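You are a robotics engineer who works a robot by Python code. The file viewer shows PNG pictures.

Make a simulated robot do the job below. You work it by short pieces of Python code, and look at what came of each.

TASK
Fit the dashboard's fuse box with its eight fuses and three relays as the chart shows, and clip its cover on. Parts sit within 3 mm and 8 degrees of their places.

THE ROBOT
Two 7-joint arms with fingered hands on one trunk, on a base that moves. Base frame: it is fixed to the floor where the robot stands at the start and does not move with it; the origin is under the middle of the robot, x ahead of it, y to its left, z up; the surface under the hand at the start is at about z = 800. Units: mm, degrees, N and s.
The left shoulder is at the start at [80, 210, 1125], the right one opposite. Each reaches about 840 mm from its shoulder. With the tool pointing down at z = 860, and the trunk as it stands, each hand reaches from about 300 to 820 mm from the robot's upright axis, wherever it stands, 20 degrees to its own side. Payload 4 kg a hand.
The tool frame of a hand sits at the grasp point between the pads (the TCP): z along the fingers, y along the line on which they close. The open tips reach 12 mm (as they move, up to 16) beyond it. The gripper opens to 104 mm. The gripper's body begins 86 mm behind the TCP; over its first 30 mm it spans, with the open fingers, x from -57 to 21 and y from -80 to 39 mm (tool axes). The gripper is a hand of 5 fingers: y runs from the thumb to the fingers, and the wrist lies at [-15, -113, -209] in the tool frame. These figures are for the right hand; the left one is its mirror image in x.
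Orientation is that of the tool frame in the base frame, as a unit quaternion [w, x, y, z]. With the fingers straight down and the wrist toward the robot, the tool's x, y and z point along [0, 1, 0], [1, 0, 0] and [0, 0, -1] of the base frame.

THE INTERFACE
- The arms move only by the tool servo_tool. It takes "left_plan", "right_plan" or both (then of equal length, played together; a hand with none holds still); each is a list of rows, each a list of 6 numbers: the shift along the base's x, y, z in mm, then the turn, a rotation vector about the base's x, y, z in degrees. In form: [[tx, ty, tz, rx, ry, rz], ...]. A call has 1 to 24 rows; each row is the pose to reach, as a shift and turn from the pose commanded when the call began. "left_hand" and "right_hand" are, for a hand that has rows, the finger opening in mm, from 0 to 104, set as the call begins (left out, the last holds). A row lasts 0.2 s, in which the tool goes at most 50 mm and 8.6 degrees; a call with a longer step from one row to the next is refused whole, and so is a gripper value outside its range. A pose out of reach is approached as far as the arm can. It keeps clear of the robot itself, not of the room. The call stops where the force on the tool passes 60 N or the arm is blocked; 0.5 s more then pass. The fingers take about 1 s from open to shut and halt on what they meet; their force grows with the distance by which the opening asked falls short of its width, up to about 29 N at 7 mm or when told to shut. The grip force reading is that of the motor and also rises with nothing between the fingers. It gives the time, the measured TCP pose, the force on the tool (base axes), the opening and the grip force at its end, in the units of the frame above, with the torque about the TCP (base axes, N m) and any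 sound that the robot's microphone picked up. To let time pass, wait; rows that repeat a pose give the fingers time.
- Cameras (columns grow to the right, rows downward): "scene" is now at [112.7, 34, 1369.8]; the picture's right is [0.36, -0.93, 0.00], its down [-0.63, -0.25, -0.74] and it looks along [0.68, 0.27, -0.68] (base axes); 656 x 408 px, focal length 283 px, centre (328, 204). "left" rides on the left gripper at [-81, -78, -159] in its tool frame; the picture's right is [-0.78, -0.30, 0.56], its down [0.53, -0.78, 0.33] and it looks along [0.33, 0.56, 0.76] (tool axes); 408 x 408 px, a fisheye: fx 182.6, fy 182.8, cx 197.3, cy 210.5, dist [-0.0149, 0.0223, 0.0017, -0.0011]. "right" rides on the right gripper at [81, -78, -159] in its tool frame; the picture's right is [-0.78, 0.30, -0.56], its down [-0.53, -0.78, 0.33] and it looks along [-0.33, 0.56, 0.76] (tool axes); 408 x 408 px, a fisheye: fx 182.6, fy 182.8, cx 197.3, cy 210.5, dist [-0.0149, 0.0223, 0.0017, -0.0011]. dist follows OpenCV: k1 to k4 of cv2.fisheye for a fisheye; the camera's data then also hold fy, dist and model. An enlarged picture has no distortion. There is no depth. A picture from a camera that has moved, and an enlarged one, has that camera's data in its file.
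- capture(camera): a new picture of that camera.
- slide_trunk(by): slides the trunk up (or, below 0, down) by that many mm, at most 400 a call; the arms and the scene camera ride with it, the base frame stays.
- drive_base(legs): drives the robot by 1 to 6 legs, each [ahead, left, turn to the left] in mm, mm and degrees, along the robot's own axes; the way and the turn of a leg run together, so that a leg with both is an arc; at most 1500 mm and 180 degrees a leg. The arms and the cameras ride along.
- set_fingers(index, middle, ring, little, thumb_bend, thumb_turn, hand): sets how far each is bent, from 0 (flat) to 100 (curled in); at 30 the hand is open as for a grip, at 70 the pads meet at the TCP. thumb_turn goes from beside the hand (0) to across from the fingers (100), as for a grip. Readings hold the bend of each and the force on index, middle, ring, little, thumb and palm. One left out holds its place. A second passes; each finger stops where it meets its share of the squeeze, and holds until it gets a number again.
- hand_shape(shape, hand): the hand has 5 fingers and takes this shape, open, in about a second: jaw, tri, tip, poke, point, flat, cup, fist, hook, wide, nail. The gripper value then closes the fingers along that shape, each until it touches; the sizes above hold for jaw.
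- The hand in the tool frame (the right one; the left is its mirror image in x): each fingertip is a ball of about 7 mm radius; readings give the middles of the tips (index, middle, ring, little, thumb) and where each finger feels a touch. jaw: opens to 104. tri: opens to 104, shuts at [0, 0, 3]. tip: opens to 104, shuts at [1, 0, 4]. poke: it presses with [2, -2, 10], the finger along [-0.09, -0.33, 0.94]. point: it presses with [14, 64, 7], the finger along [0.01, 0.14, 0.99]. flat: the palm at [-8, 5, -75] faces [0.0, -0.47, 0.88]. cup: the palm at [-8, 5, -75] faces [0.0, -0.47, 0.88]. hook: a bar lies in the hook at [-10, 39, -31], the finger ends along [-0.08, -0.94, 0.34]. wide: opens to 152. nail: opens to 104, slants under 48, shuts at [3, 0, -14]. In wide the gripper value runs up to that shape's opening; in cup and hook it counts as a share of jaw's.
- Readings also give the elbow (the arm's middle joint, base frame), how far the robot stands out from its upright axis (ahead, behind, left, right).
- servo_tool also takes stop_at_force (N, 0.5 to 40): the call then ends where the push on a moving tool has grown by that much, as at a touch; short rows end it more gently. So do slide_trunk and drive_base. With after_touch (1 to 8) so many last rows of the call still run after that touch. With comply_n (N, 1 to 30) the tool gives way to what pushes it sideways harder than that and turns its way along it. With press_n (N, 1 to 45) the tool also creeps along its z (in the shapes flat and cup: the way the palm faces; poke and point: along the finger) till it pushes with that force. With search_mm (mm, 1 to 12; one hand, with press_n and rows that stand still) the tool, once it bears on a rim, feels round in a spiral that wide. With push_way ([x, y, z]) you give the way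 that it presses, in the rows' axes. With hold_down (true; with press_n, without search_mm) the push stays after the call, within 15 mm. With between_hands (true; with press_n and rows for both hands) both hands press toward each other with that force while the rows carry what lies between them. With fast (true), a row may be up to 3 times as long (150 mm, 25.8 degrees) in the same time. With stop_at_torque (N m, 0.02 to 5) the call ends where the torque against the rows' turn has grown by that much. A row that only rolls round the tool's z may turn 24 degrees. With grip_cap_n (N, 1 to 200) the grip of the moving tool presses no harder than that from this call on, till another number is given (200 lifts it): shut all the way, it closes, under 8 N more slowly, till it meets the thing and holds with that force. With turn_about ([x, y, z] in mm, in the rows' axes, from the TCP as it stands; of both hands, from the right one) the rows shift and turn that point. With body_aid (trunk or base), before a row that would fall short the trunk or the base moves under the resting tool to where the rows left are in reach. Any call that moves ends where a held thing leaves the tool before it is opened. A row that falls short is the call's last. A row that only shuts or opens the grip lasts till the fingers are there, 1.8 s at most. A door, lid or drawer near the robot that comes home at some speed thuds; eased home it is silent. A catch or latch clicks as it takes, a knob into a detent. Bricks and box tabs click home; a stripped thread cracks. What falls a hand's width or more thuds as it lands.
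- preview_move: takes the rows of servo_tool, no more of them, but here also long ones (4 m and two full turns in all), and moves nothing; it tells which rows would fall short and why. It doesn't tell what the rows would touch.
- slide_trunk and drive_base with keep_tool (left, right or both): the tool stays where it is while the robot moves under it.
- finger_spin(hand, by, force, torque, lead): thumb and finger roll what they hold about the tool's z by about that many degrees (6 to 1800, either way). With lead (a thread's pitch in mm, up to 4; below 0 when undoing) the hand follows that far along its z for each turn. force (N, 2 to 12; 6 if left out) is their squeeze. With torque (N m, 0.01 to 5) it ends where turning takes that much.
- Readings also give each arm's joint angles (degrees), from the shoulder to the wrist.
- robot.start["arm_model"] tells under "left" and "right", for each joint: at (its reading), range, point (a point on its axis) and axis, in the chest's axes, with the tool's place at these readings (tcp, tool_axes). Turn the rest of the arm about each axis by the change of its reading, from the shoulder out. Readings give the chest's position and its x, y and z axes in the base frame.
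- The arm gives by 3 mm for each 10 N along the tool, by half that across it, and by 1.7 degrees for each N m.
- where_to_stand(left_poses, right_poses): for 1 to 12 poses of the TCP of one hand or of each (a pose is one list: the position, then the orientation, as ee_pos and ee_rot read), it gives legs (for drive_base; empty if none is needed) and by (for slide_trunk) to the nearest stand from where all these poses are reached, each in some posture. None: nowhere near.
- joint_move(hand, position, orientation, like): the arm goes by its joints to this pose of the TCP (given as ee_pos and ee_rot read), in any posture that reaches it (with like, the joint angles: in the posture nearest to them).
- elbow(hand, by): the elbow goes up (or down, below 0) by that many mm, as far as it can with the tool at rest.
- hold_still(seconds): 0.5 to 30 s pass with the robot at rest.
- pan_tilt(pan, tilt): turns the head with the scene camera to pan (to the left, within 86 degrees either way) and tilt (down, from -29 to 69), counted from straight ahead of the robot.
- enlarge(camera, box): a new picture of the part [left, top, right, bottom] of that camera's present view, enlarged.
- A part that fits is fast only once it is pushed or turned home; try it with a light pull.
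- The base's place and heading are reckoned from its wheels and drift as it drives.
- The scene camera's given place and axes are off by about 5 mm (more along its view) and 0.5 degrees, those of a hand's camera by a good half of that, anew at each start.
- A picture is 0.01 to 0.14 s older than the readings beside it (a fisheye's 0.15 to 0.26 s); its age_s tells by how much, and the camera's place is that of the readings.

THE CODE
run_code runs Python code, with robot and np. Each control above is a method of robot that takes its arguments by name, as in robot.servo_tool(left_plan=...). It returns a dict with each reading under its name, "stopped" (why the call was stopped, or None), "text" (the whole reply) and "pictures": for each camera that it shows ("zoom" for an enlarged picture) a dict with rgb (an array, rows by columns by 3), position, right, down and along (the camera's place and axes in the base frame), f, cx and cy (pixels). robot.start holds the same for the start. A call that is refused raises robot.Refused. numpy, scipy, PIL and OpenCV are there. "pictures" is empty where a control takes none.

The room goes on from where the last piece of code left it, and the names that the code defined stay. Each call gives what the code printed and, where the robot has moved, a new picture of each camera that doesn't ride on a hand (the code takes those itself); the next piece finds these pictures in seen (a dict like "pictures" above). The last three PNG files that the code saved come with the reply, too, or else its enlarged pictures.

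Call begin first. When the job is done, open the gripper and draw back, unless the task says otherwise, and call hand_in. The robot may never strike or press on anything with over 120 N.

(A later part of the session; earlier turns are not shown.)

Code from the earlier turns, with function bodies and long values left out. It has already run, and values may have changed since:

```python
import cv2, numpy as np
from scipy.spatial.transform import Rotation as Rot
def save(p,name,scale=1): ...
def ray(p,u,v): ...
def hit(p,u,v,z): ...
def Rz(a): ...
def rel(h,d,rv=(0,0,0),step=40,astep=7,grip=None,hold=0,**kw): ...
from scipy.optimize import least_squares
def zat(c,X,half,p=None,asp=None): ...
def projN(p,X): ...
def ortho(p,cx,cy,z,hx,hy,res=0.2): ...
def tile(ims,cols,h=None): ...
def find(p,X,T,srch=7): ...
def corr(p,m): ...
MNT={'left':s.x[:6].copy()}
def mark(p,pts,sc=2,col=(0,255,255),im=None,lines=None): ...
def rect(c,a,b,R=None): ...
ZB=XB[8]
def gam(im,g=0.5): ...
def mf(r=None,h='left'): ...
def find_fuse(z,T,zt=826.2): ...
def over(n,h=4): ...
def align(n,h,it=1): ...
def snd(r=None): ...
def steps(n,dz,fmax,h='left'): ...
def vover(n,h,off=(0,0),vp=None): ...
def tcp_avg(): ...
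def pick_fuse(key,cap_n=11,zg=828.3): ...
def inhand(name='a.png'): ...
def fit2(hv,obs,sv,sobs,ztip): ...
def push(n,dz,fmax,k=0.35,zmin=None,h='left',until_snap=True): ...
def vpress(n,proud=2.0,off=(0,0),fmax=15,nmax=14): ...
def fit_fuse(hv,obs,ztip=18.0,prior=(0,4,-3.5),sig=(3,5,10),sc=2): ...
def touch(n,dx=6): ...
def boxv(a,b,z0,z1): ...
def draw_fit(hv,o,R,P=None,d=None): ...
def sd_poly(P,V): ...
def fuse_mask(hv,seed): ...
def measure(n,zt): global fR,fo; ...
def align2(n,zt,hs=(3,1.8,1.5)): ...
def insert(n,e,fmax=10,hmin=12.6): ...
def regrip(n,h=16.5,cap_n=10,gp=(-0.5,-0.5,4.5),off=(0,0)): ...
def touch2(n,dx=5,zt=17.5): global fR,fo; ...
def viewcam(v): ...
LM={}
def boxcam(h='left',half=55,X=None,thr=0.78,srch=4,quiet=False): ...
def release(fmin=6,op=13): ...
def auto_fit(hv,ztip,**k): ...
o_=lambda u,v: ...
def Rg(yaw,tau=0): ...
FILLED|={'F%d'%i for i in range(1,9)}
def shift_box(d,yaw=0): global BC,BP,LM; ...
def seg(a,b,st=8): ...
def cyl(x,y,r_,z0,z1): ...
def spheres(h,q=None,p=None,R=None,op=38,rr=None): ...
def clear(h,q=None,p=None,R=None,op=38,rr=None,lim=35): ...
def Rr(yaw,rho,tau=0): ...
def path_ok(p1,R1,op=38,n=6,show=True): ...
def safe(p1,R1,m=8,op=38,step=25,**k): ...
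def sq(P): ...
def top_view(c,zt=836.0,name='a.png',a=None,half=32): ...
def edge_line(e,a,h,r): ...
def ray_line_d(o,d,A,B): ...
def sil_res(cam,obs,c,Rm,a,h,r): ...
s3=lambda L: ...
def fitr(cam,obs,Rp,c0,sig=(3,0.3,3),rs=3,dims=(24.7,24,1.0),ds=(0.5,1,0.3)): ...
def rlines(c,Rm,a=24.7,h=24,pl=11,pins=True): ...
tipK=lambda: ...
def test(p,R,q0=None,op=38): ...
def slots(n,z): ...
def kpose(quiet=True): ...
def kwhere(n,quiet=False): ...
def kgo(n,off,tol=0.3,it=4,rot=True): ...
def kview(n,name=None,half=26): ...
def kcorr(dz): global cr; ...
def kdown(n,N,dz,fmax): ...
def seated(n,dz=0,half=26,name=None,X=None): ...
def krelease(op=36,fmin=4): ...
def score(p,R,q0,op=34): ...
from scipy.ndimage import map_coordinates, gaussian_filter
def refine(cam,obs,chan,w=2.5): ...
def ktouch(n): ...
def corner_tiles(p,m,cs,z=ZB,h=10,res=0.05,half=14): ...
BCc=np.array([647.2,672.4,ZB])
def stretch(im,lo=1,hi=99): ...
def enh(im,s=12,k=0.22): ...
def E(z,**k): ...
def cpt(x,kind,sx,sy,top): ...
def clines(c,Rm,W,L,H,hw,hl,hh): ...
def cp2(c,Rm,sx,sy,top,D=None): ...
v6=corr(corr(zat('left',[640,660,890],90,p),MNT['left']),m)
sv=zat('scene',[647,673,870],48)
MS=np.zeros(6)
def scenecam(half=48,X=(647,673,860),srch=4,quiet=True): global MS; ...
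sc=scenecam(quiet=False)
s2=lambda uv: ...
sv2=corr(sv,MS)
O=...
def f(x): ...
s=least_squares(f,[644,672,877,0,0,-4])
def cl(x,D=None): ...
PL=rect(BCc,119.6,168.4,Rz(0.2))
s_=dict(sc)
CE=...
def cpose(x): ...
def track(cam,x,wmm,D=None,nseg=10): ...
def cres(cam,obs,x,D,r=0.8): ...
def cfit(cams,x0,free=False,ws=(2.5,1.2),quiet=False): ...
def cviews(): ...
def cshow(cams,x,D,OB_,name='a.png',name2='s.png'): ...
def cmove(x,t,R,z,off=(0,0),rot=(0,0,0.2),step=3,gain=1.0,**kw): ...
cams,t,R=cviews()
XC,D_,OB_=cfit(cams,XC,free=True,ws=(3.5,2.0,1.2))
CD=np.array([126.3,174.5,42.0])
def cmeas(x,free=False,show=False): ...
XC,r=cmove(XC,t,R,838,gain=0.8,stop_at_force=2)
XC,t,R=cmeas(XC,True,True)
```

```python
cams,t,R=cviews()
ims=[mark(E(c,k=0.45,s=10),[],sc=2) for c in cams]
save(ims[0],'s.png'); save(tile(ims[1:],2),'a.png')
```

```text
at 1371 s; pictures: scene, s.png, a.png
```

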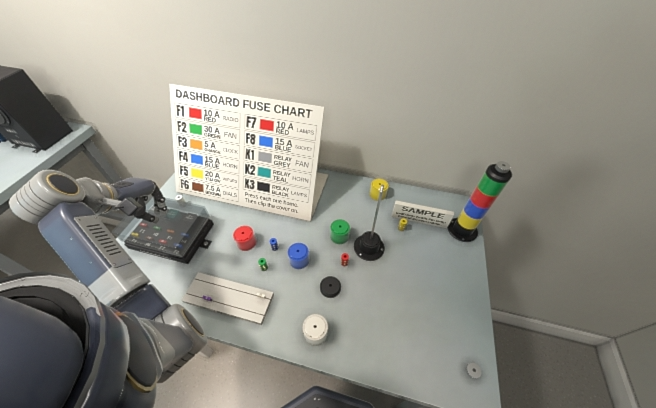

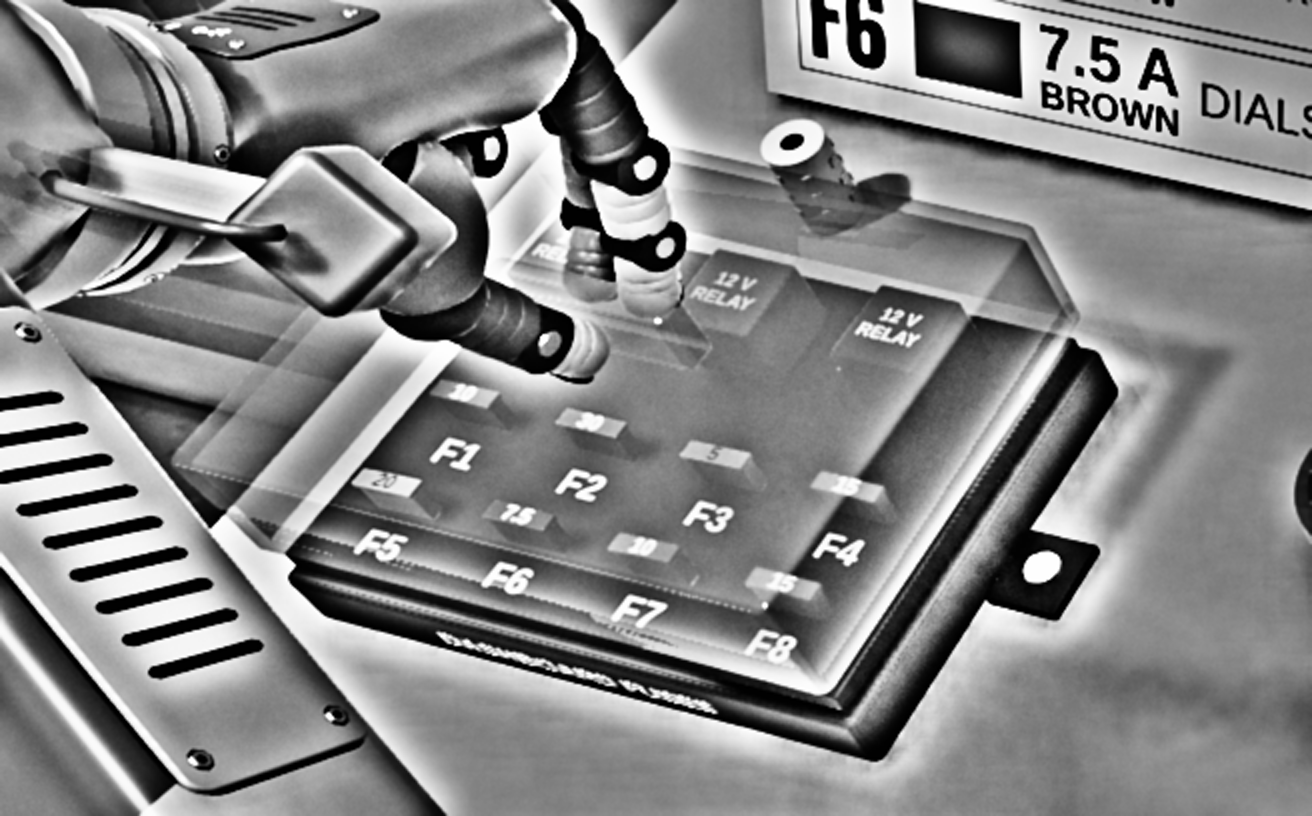

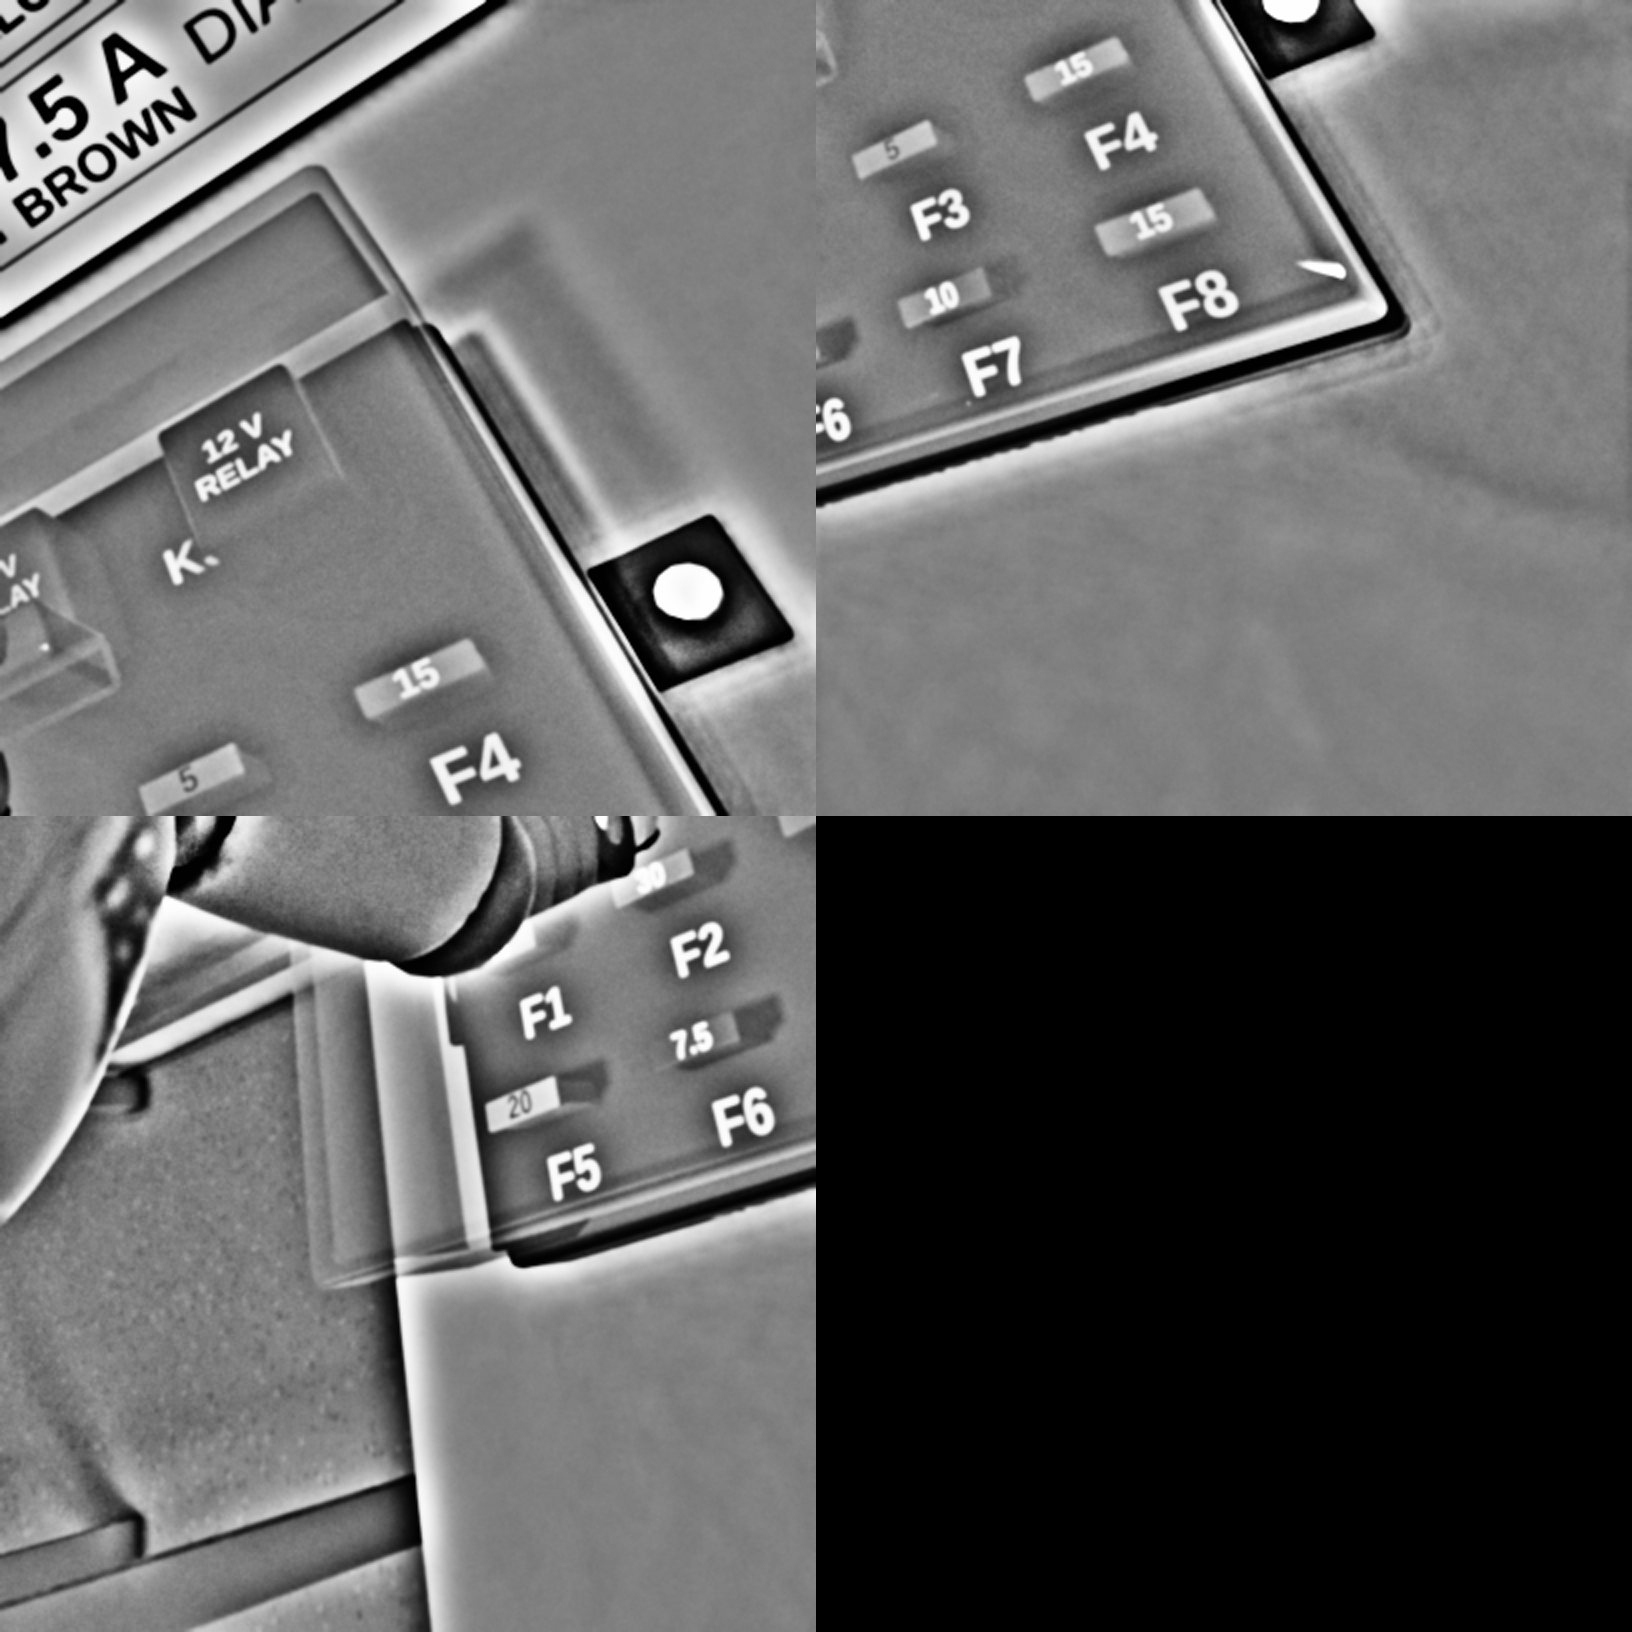

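```python
O=[(0,(1,-1,1),(1033,224)),(0,(1,-1,0),(1082,316)),(0,(-1,-1,0),(829,699)),(0,(-1,1,1),(169,465)),(0,(-1,1,0),(279,555)),(1,(1,-1,1),(321,159)),(2,(-1,-1,0),(1392-816,317)),(3,(-1,1,1),(315,1293-816)),(3,(-1,1,0),(477,1268-816))]
def cpick(cams,O,x0,free=True):
    def f(x): return np.r_[np.concatenate([projN(cams[i],cp2(*cpose(x),*k,D=x[6:]))-s2(uv) for i,k,uv in O]),(x[6:]-CD)/(1.0 if free else 0.01)]
    s=least_squares(f,np.r_[x0,CD]); print(s.x[:3]-BCc,s.x[3:6],s.x[6:],np.round(s.fun,1)); return s.x[:6],s.x[6:]
XC,D_=cpick(cams,O,np.r_[BCc+[0,0,8],0,0,0])
def track(cam,x,wmm,D=None,r=0.8):
    c,Rm=cpose(x); I=gaussian_filter(np.log(cam['rgb'].astype(np.float32).mean(2)+6),0.6); Hh,Ww=I.shape
    allp=np.array([projN(cam,cp2(c,Rm,sx,sy,t_,D)) for sx in(1,-1) for sy in(1,-1) for t_ in(0,1)]); out=[]
    for e in CE:
        A,B=cp2(c,Rm,*e[0],D),cp2(c,Rm,*e[1],D); a,b=projN(cam,A),projN(cam,B); d=(b-a)/np.linalg.norm(b-a); n=np.array([-d[1],d[0]])
        sd=(allp-a)@n
        if sd.max()>0.01 and sd.min()<-0.01: continue
        if sd.max()>0.01: n=-n
        ln=np.linalg.norm(B-A); ns=max(2,int(ln/12))
        for k in range(ns):
            s0,s1=(3+(ln-6)*k/ns)/ln,(3+(ln-6)*(k+1)/ns)/ln
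            X=A+(B-A)*(s0+s1)/2; P=projN(cam,X); ppm=cam['f']/((X-cam['position'])@cam['along']); w=wmm*ppm+1
            if not(w+4<P[0]<Ww-w-4 and w+4<P[1]<Hh-w-4): continue
            Q=projN(cam,A+(B-A)*np.linspace(s0,s1,16)[:,None]); ts=np.arange(-w,w+.01,0.15)-0.25*ppm
            pr=np.array([map_coordinates(I,[q[1]+ts*n[1],q[0]+ts*n[0]],order=1) for q in Q])
            G=np.median(np.gradient(gaussian_filter(pr,(0,2.5)),0.15,axis=1),0); lev=np.exp(np.median(pr,0))
            # the cover pulls every background toward mid grey: outward it gets darker on dark, lighter on light
            g=np.where(np.abs(lev-GREY[cam['rgb'].shape[1]>500])<12,np.abs(G),G*np.sign(lev-GREY[cam['rgb'].shape[1]>500]))
            g=np.where(np.abs(G)>0.2,0,g)
            pk=[i for i in range(1,len(ts)-1) if g[i]>g[i-1] and g[i]>=g[i+1] and g[i]>max(0.4*g.max(),0.008)]
            if pk: i=min(pk,key=lambda i:abs(i-len(ts)/2)); out.append((e,P+ts[i]*n,g[i]))
    return out
GREY=[85,125]
x2,D2,O_=cfit(cams,XC,free=True,ws=(1.0,0.7)); cshow(cams,x2,D2,O_)
```

```text
[1.11 0.18 3.19] [-0.78 -0.89 -0.19] [126.03 173.25  43.03] [-1.5  1.   0.7  2.1  0.5  1.   0.5 -0.2 -5.8 -0.7 -1.8 -1.5  0.8 -0.1
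  2.2 -0.7  0.8 -2.2 -0.3 -1.2  1. ]
cover [ 0.56 -1.05  4.25] [1.1  0.06 0.43] D [125.85 171.26  44.22] n 87 inl 67 sd [0.13 0.23 0.25 0.17 0.14 0.05]
at 1371 s; pictures: s.png, a.png
```

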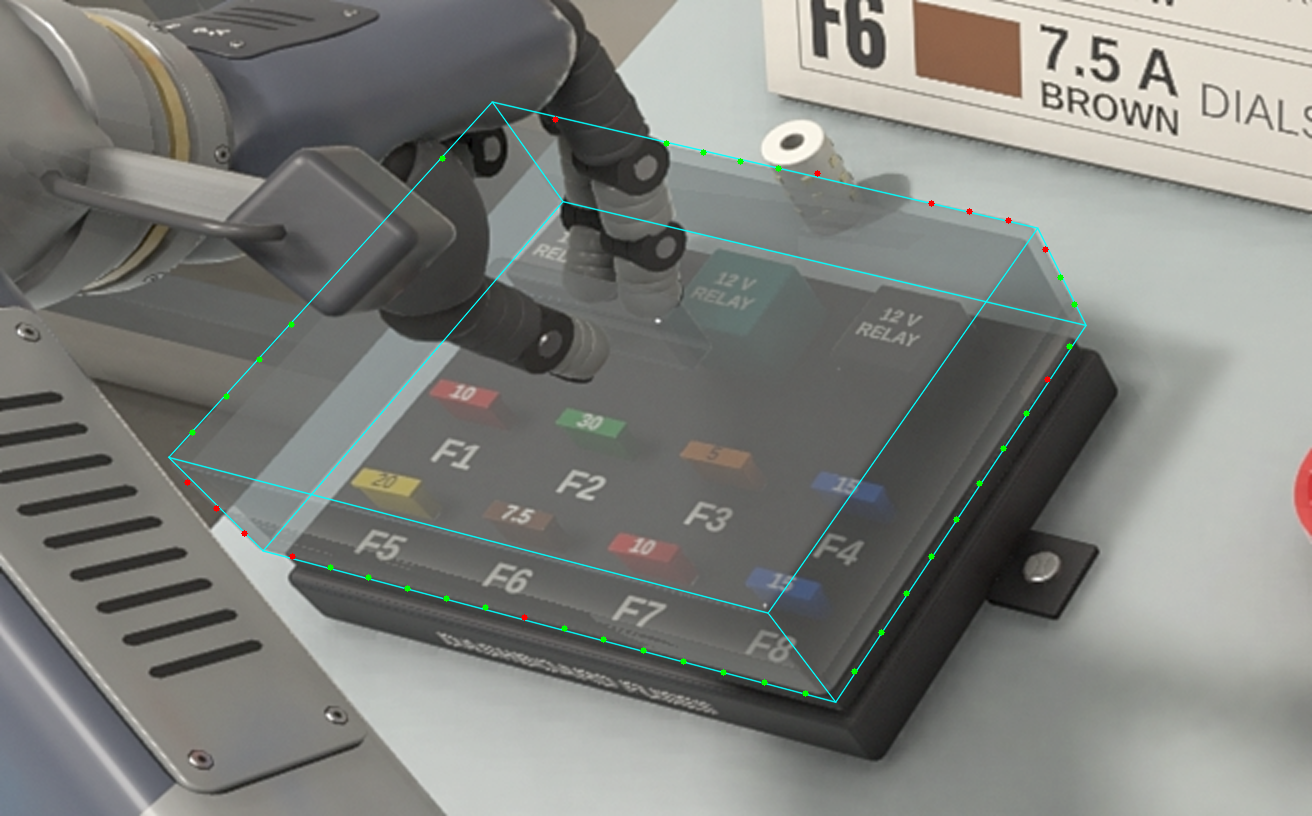

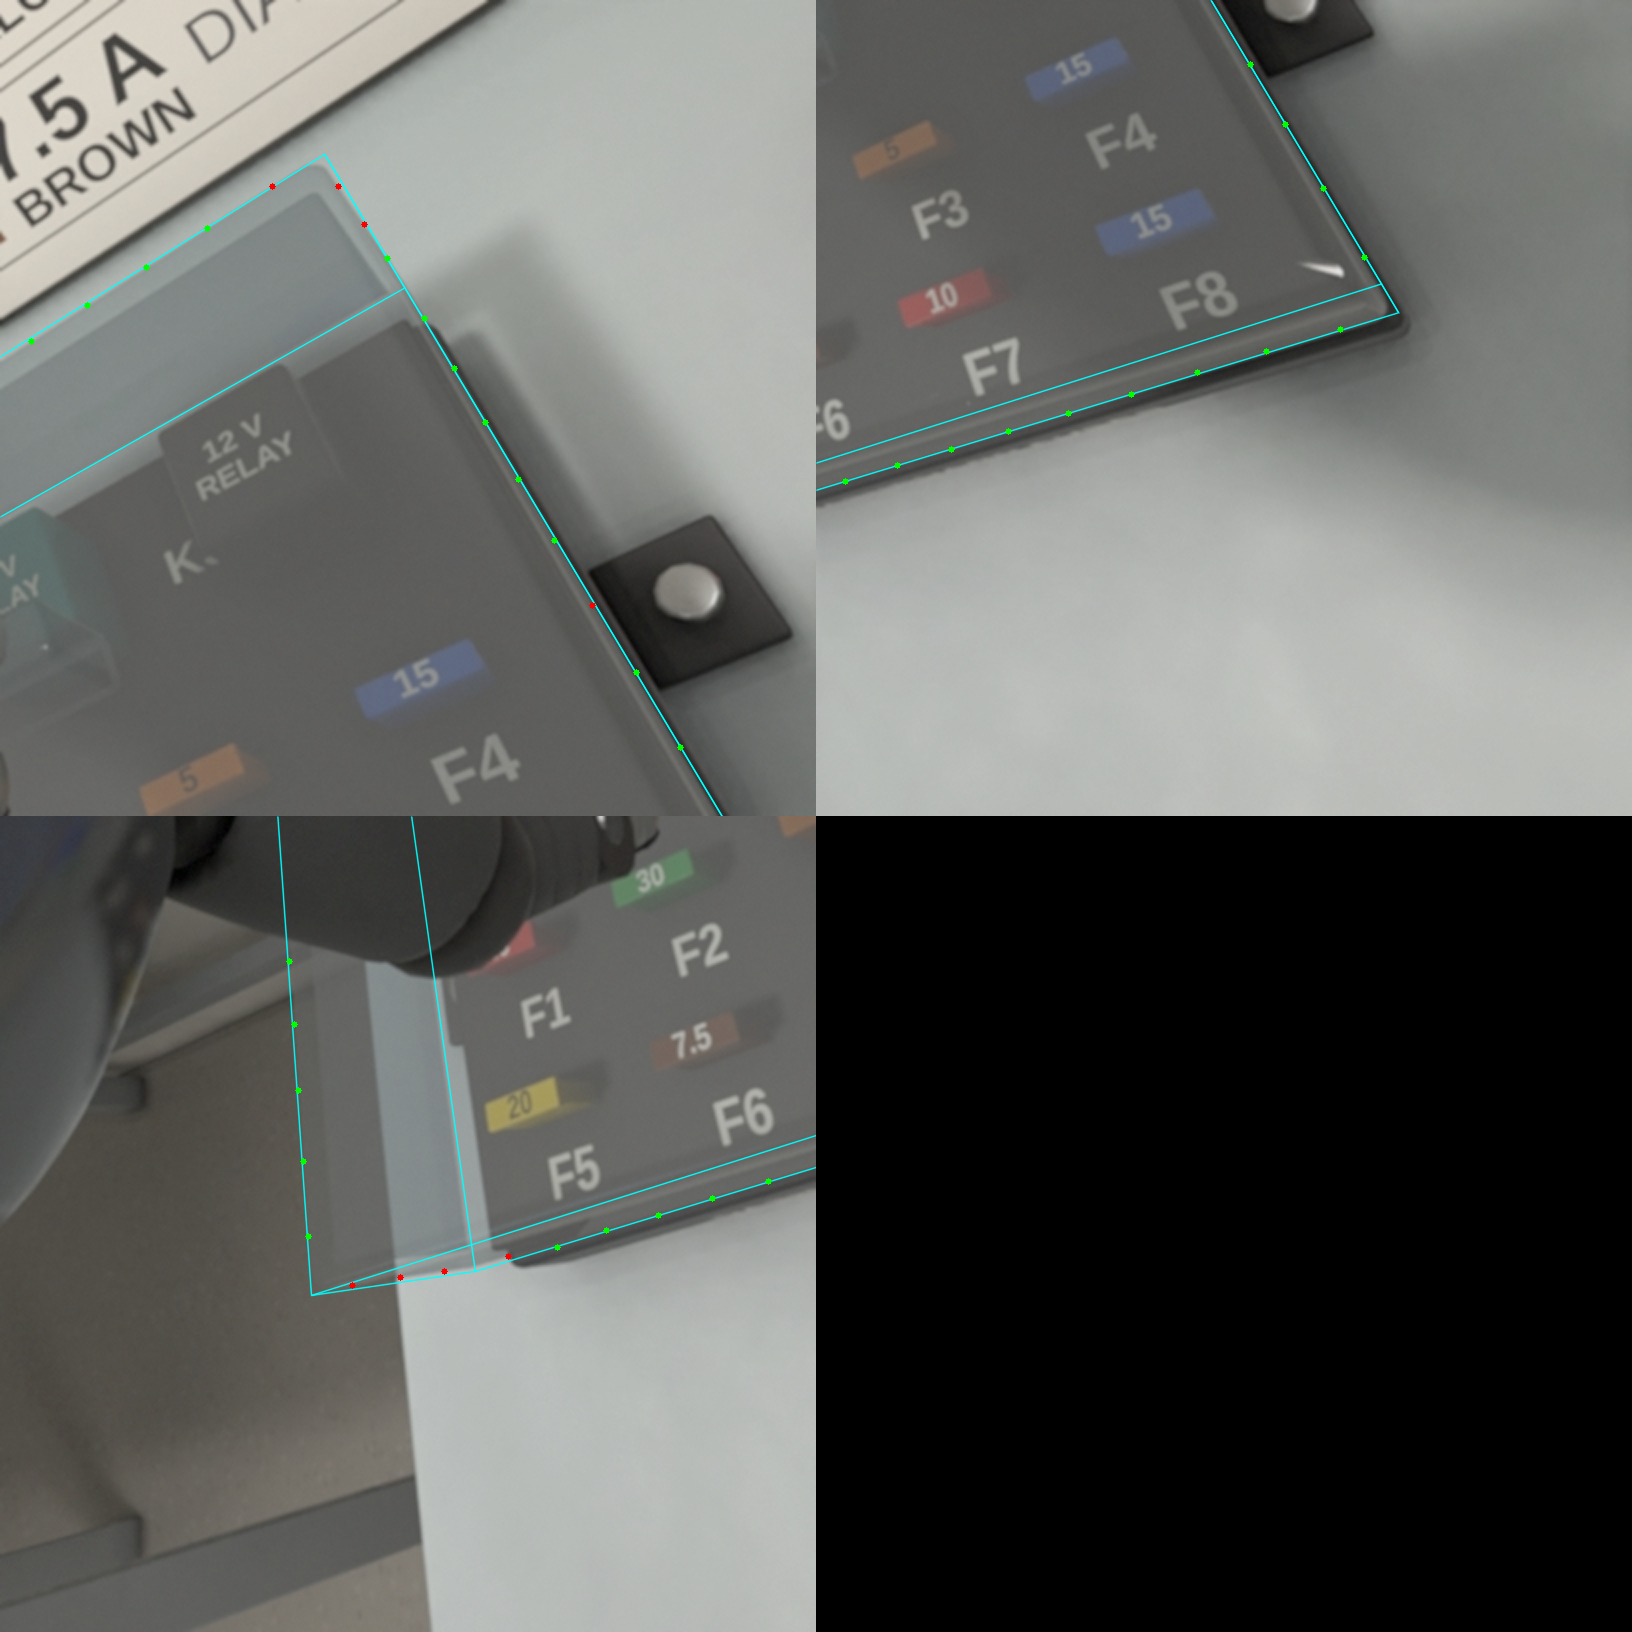

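```python
CD=np.array([126.0,174.8,41.0])
x3,_,O_=cfit(cams,x2,free=False,ws=(1.0,0.7))
print(t)
r=rel('left',[-0.6,-0.7,0],(0,0,-0.2),hold=3)
for i in range(14):
    r=rel('left',[0,0,-1.0],hold=3); f=mf(r); t,R,p,m=kpose(); print(i,f,r['left_moment'],t-BCc,r['left_finger forces'],snd(r))
    if f[2]>2.0: break
cams,t,R=cviews()
ims=[mark(E(c,k=0.45,s=10),[],sc=2) for c in cams]
save(ims[0],'s.png'); save(tile(ims[1:],2),'a.png')
```

```text
cover [ 0.58 -0.14  4.03] [1.93 0.49 0.58] D [126.  174.8  41. ] n 75 inl 51 sd [0.06 0.11 0.16 0.08 0.17 0.06]
[650.83 673.99 890.04]
0 [ 0.23 -0.2  -1.08] [0.02, 0.01, 0.0] [ 3.67  1.08 57.9 ] [3.8, 1.9, 0.1, 0.1, 5.6, 0.0] []
1 [-0.06  0.26 -1.17] [0.01, 0.01, 0.04] [ 2.65  0.56 57.1 ] [3.7, 1.8, 0.0, 0.0, 5.5, 0.0] []
2 [-0.29 -0.2  -1.26] [0.02, 0.01, 0.01] [ 2.69  0.33 56.35] [3.5, 2.1, 0.0, 0.0, 5.5, 0.0] []
3 [ 0.27  0.14 -0.33] [0.03, -0.01, 0.04] [ 2.64  0.05 54.74] [3.5, 2.3, 0.1, 0.0, 5.6, 0.0] []
4 [0.29 0.77 0.82] [0.02, 0.02, -0.03] [ 2.61 -0.24 54.46] [3.6, 2.4, 0.1, 0.0, 5.7, 0.0] []
5 [-0.3  -0.19  0.81] [0.02, 0.02, 0.0] [ 3.03  0.08 54.34] [3.7, 2.1, 0.0, 0.1, 6.1, 0.0] []
6 [ 0.69 -0.54  3.14] [-0.06, 0.04, -0.01] [ 2.95  0.24 54.1 ] [4.0, 2.3, 0.0, 0.1, 5.9, 0.1] []
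at 1382 s; pictures: scene, s.png, a.png
```

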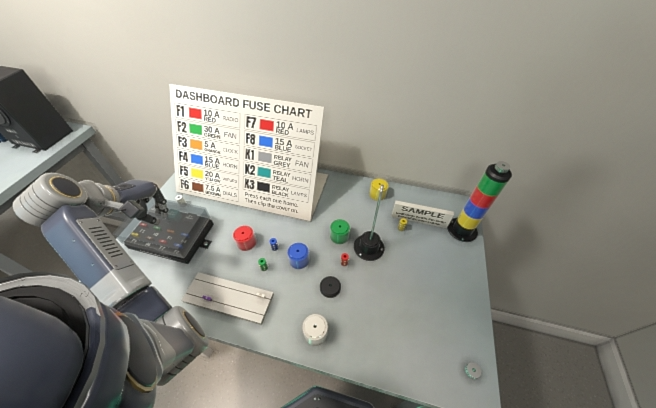

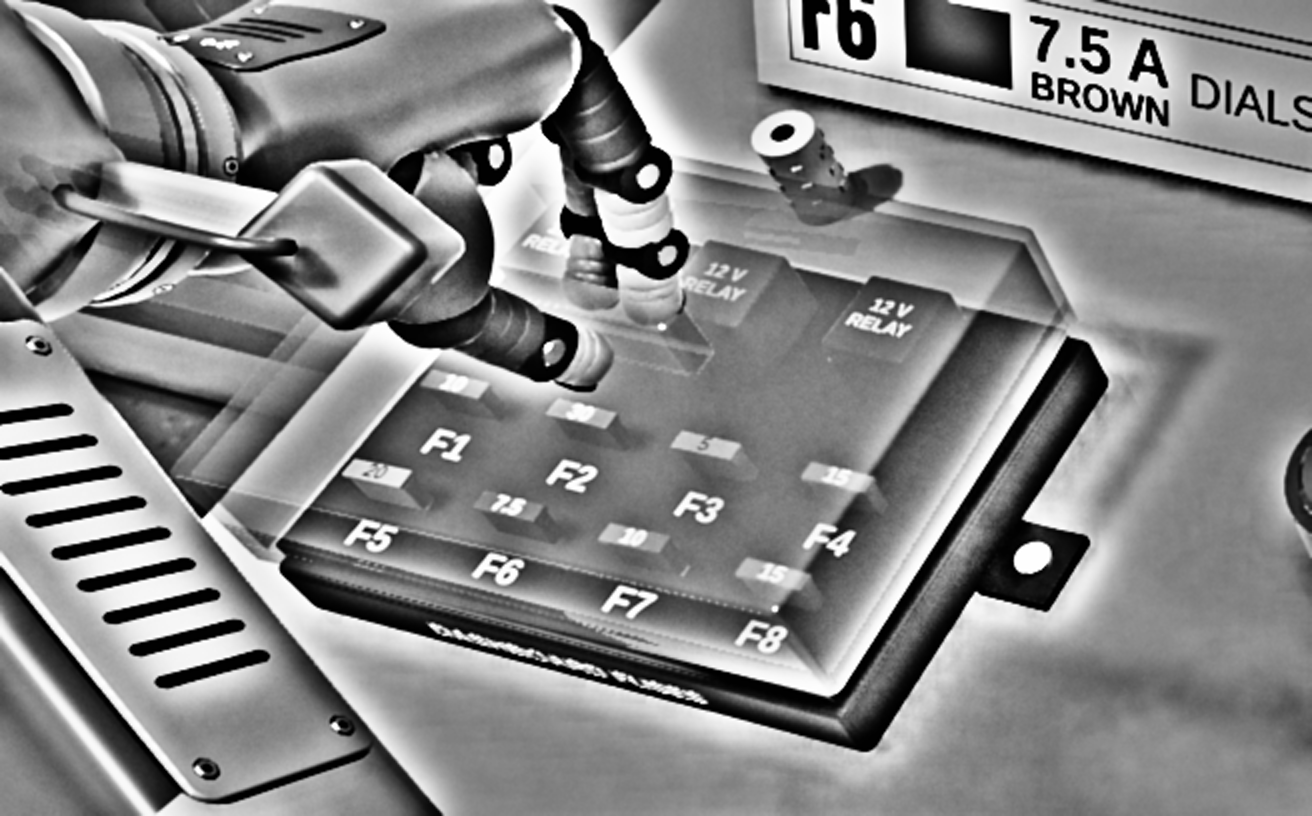

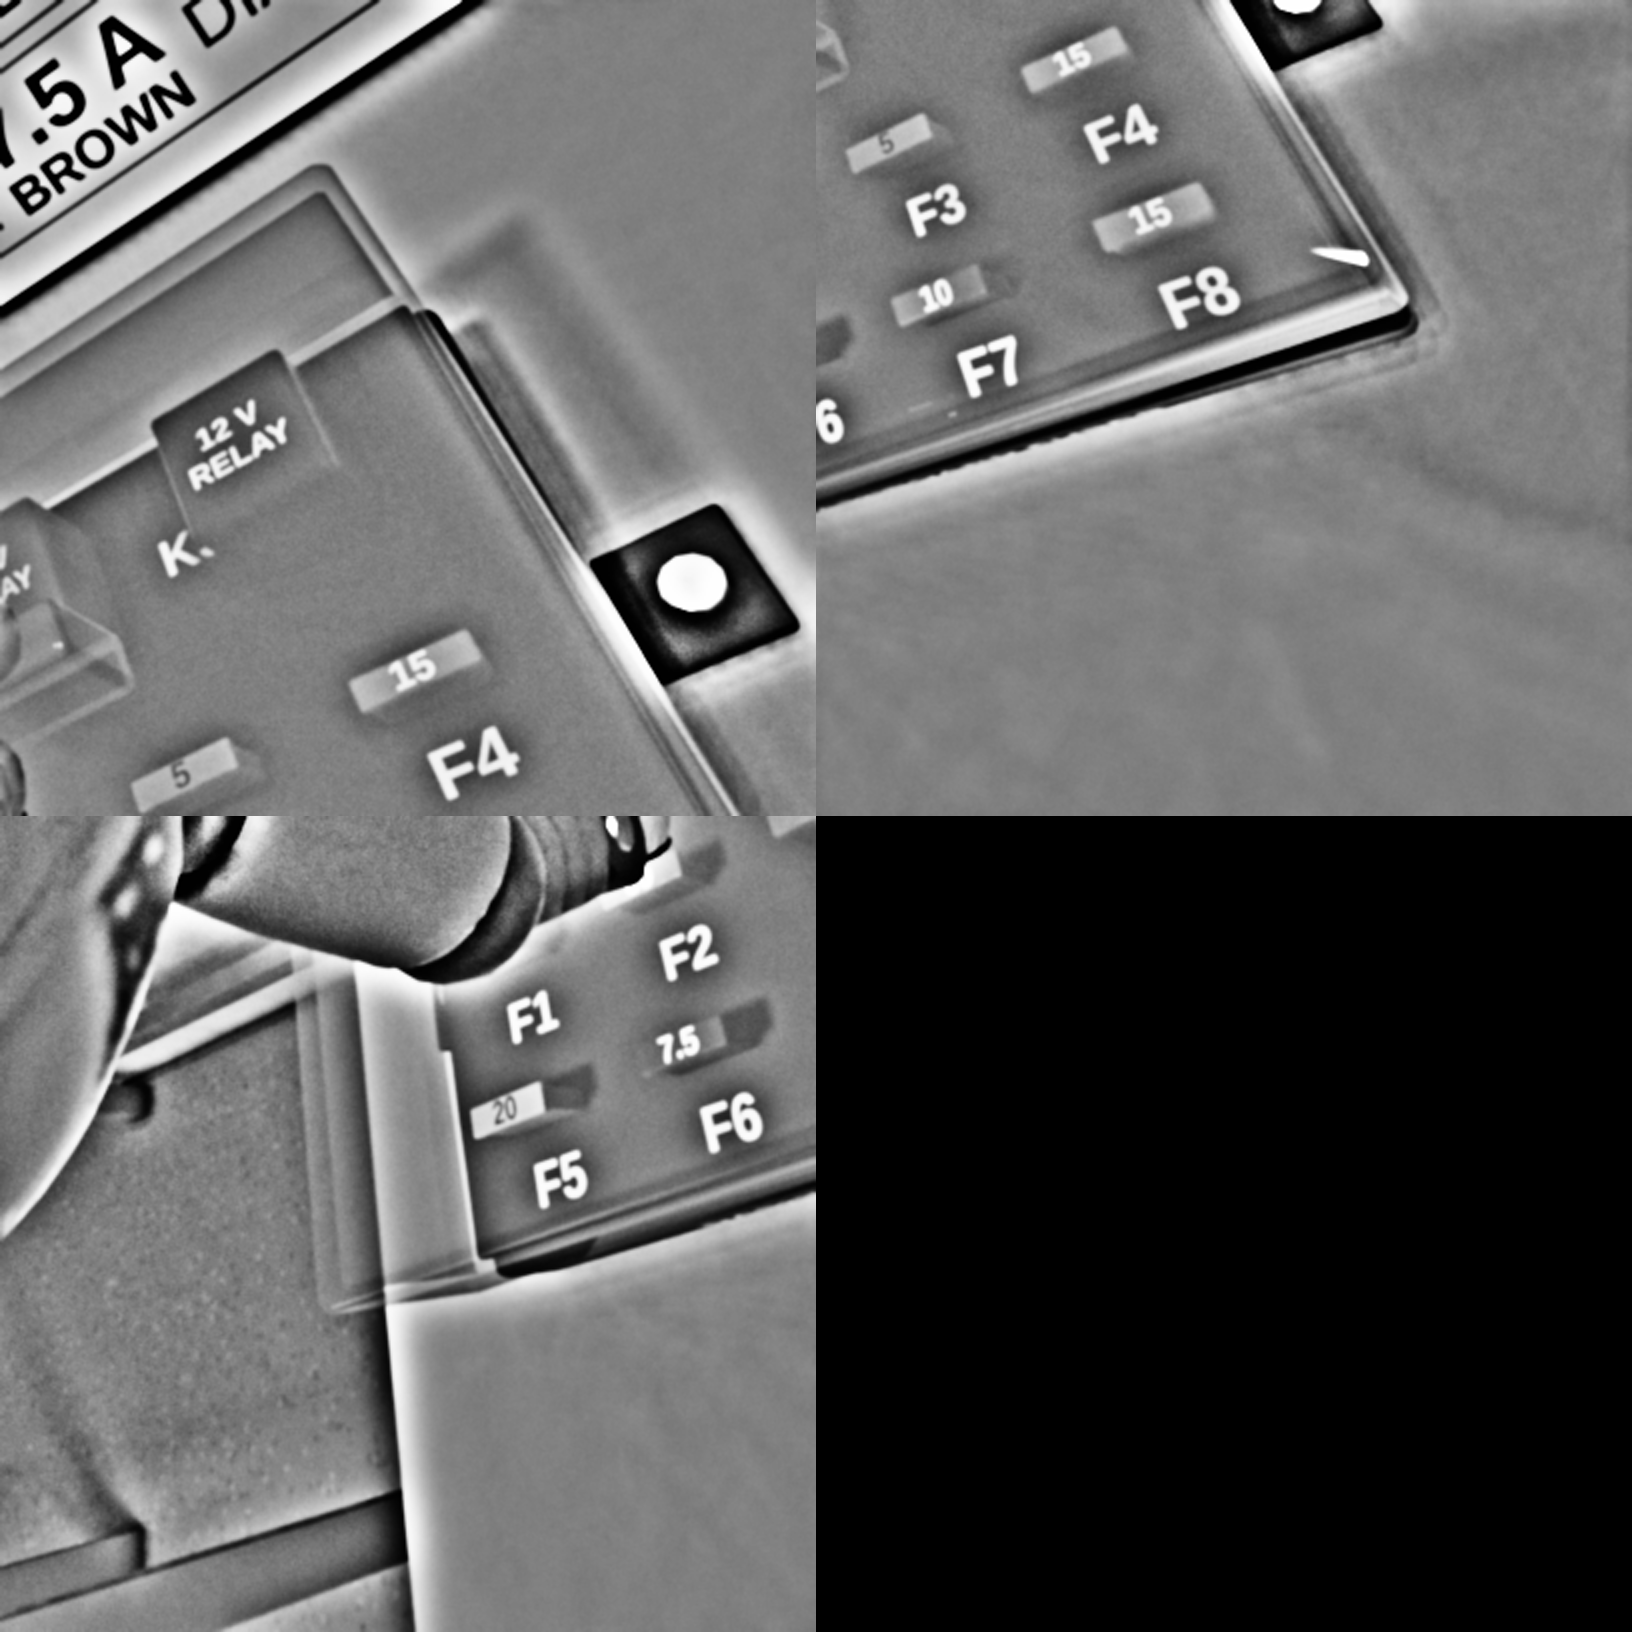

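```python
def rimview(name='a.png',z=ZB,h=9,res=0.036):
    t,R,p,m=kpose(); ims=[]
    pts=[(1,-1),(0.1,-1),(-1,-1),(-0.45,1),(-1,1),(-1,0)]
    for sx,sy in pts:
        c=BCc+Rz(0.2).apply([sx*59.8,sy*84.2,0])
        zz=corr(corr(zat('left',[c[0],c[1],z],16,p),MNT['left']),m)
        o=ortho(zz,c[0],c[1],z,h,h,res); g=np.log(cv2.GaussianBlur(o.astype(np.float32).mean(2),(0,0),1.5)+6); g=g-cv2.GaussianBlur(g,(0,0),60)
        o=np.dstack([(128+127*np.tanh(g*3.5)).astype(np.uint8)]*3).copy(); n=o.shape[0]//2
        for k in range(-8,9,1):
            q_=int(n+k/res); l_=7 if k%2==0 else 3; cv2.line(o,(q_,n-l_),(q_,n+l_),(0,255,255),1); cv2.line(o,(n-l_,q_),(n+l_,q_),(0,255,255),1)
        cv2.putText(o,str((sx,sy)),(5,20),0,0.6,(255,255,0),2); ims.append(o)
    print('cam',zz['position']-BCc,'tcp',t-BCc); save(tile(ims,3),name)
rimview()
O=[(0,(1,-1,1),(1031,228)),(0,(1,-1,0),(1079,320)),(0,(-1,-1,0),(837,700)),(0,(-1,1,1),(172,480)),(0,(-1,1,0),(272,563)),(1,(1,-1,1),(329,157)),(3,(-1,1,1),(326,1317-816)),(3,(-1,1,0),(470,1293-816))]
XC,D_=cpick(cams,O,np.r_[BCc,0,0,0],False); x3,_,O_=cfit(cams,XC,free=False,ws=(1.0,0.7))
```

```text
cam [-79.82 -92.58 208.91] tcp [ 2.86  0.18 54.19]
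[-0.12 -0.27 -0.78] [-0.25 -0.86  1.03] [126.  174.8  41. ] [-0.1  1.4  0.3 -0.4  0.3  0.3 -1.7 -1.3 -6.1 -1.1 -0.5 -0.5  0.6 -0.3
  5.1 -2.6 -0.  -0.  -0. ]
cover [-0.17  0.12 -0.47] [0.93 0.01 1.44] D [126.  174.8  41. ] n 88 inl 58 sd [0.06 0.05 0.09 0.06 0.12 0.05]
at 1383 s; pictures: scene, a.png
```

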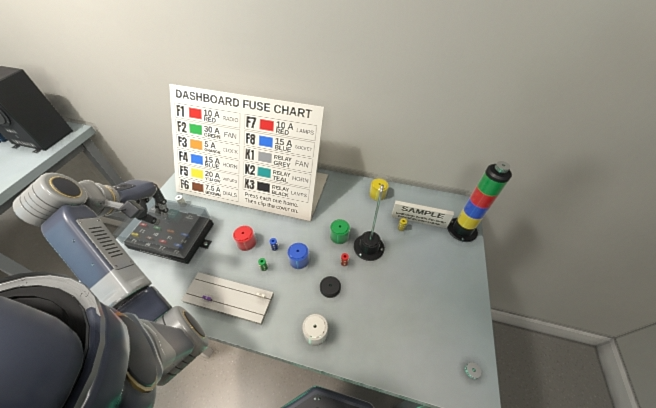

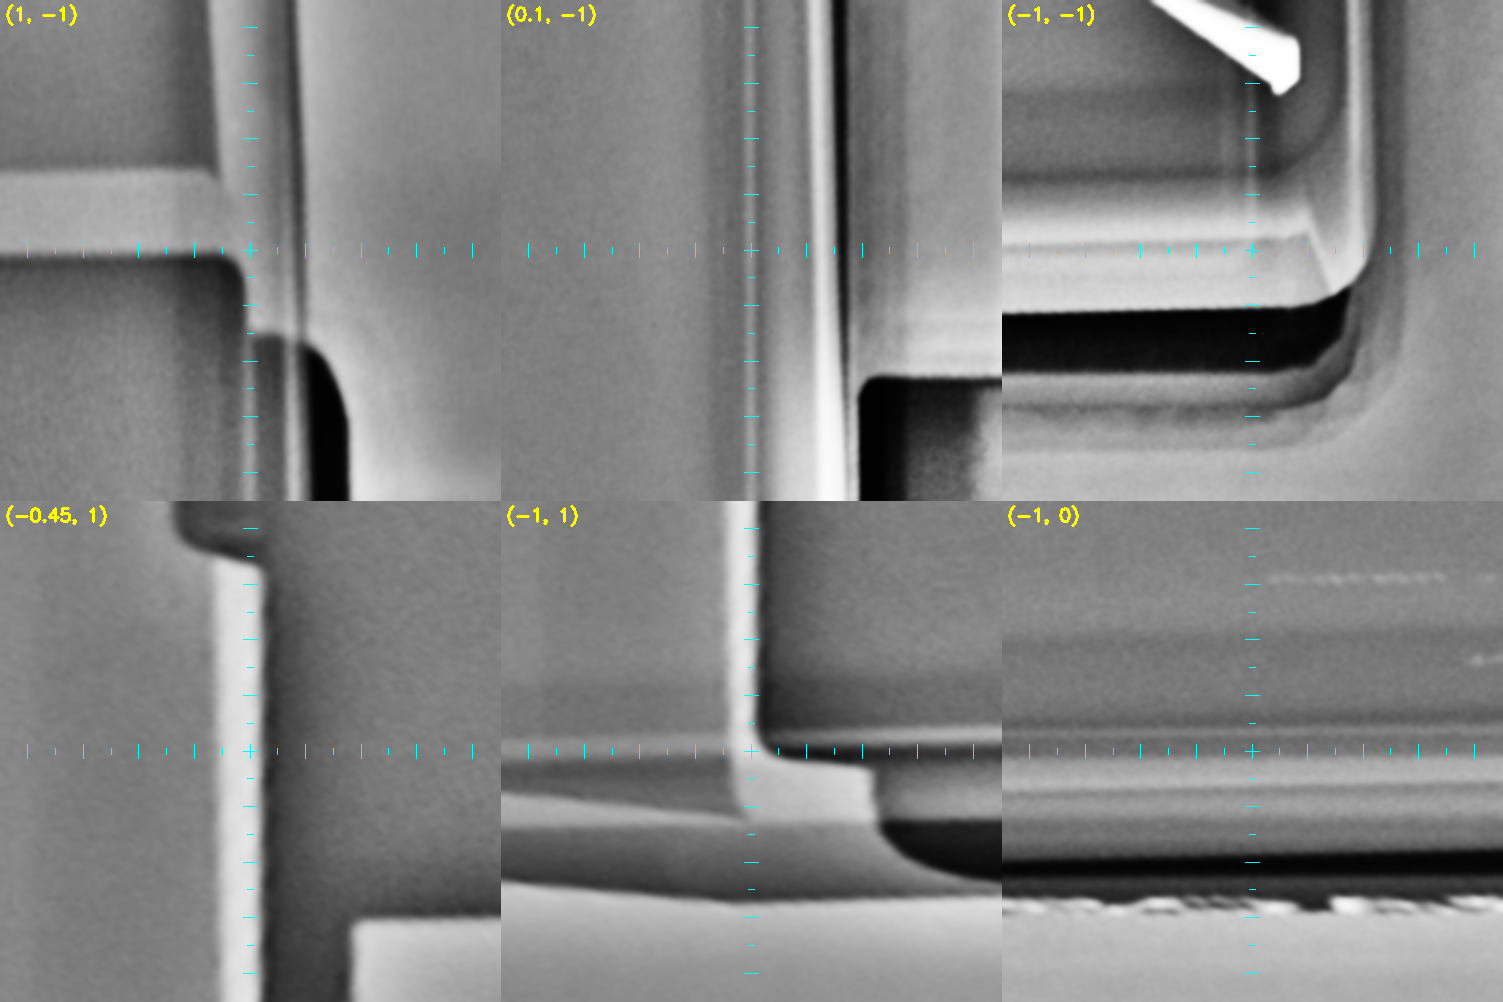

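```python
r=rel('left',[0,0,2.0],hold=3); print(mf(r))
r=rel('left',[-0.3,-1.0,0],(0,0,-1.2),hold=4); print(mf(r))
for i in range(14):
    r=rel('left',[0,0,-1.0],hold=3); f=mf(r); t,R,p,m=kpose(); print(i,f,r['left_moment'],t-BCc,r['left_finger forces'],snd(r))
    if f[2]>1.8: break
rimview()
```

```text
[-0.29 -0.34  0.01]
[0.14 0.37 0.9 ]
0 [0.34 1.16 3.24] [0.03, 0.03, 0.04] [ 2.52  0.04 54.22] [4.7, 1.9, 0.0, 0.0, 6.2, 0.0] []
cam [-82.23 -90.82 208.74] tcp [ 2.49 -0.08 53.93]
at 1387 s; pictures: scene, a.png
```

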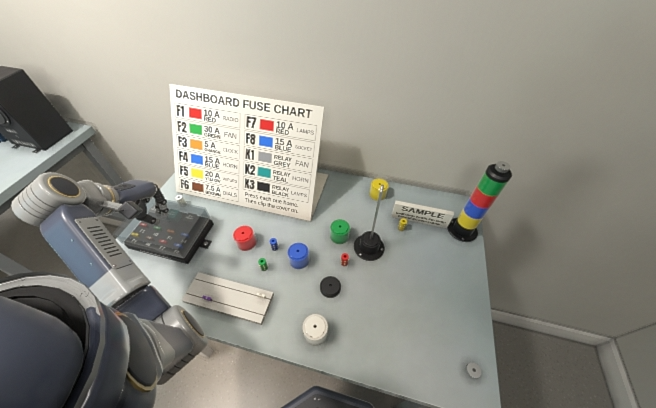

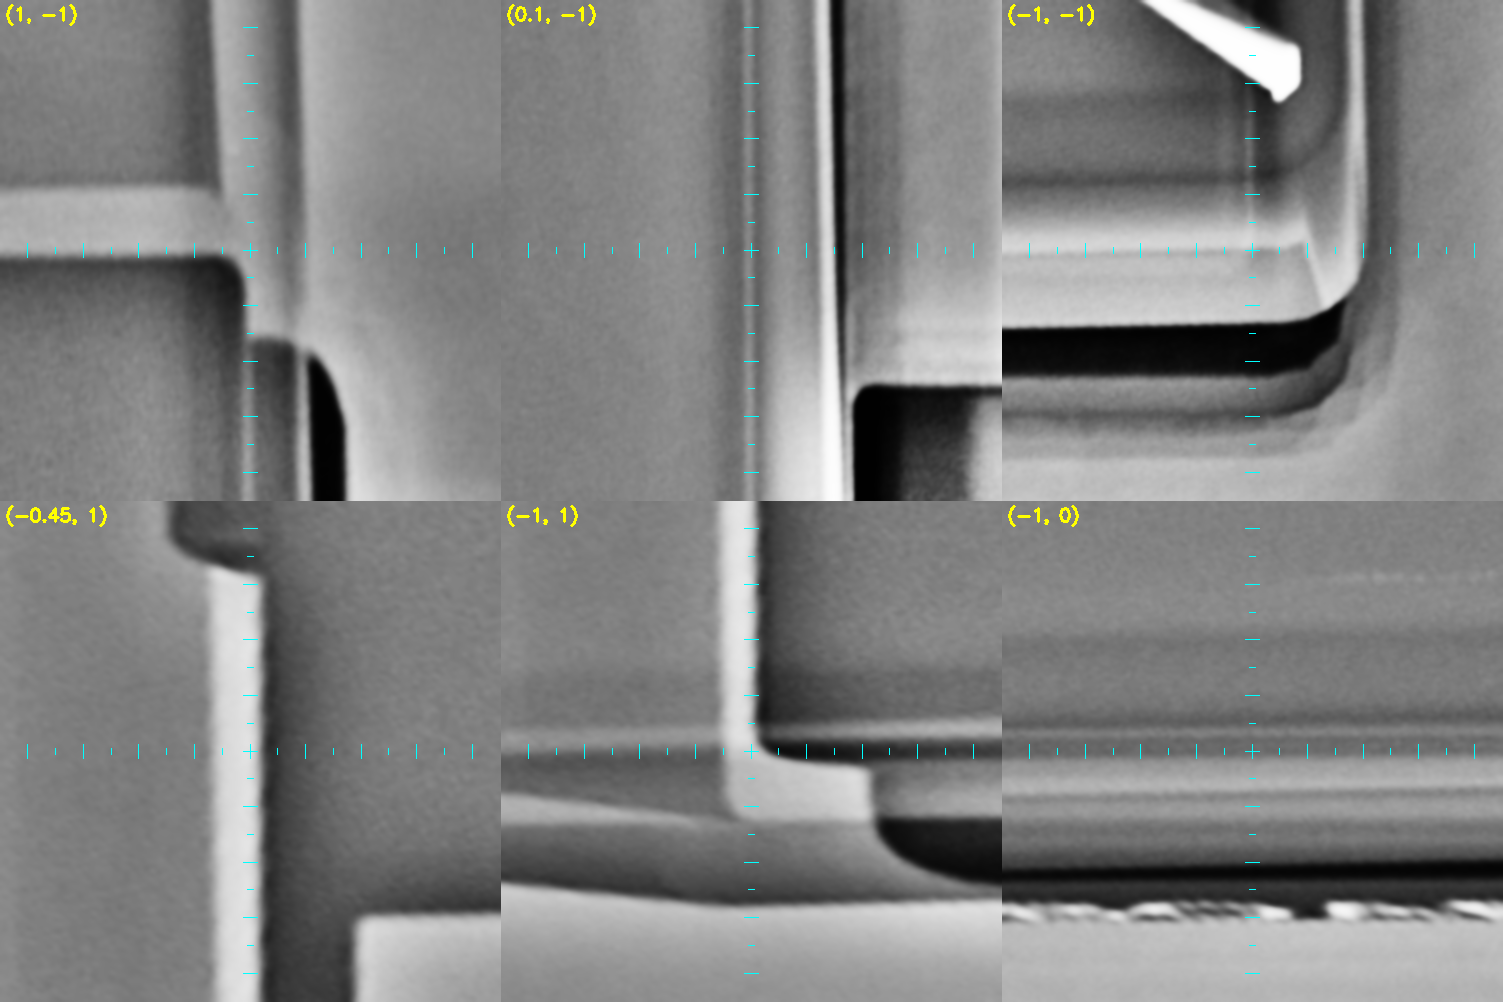

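```python
r=rel('left',[0,0,2.5],hold=3); print(mf(r))
r=rel('left',[0,0,1.5],hold=4); print(mf(r))
if mf(r)[2]>-0.7: r=rel('left',[0,0,1.0],hold=4); print(mf(r))
rimview(z=ZB+1)
```

```text
[-0.04  0.19 -1.14]
[ 0.14 -0.17 -0.98]
cam [-81.85 -90.63 211.96] tcp [ 2.85  0.1  57.13]
at 1389 s; pictures: scene, a.png
```

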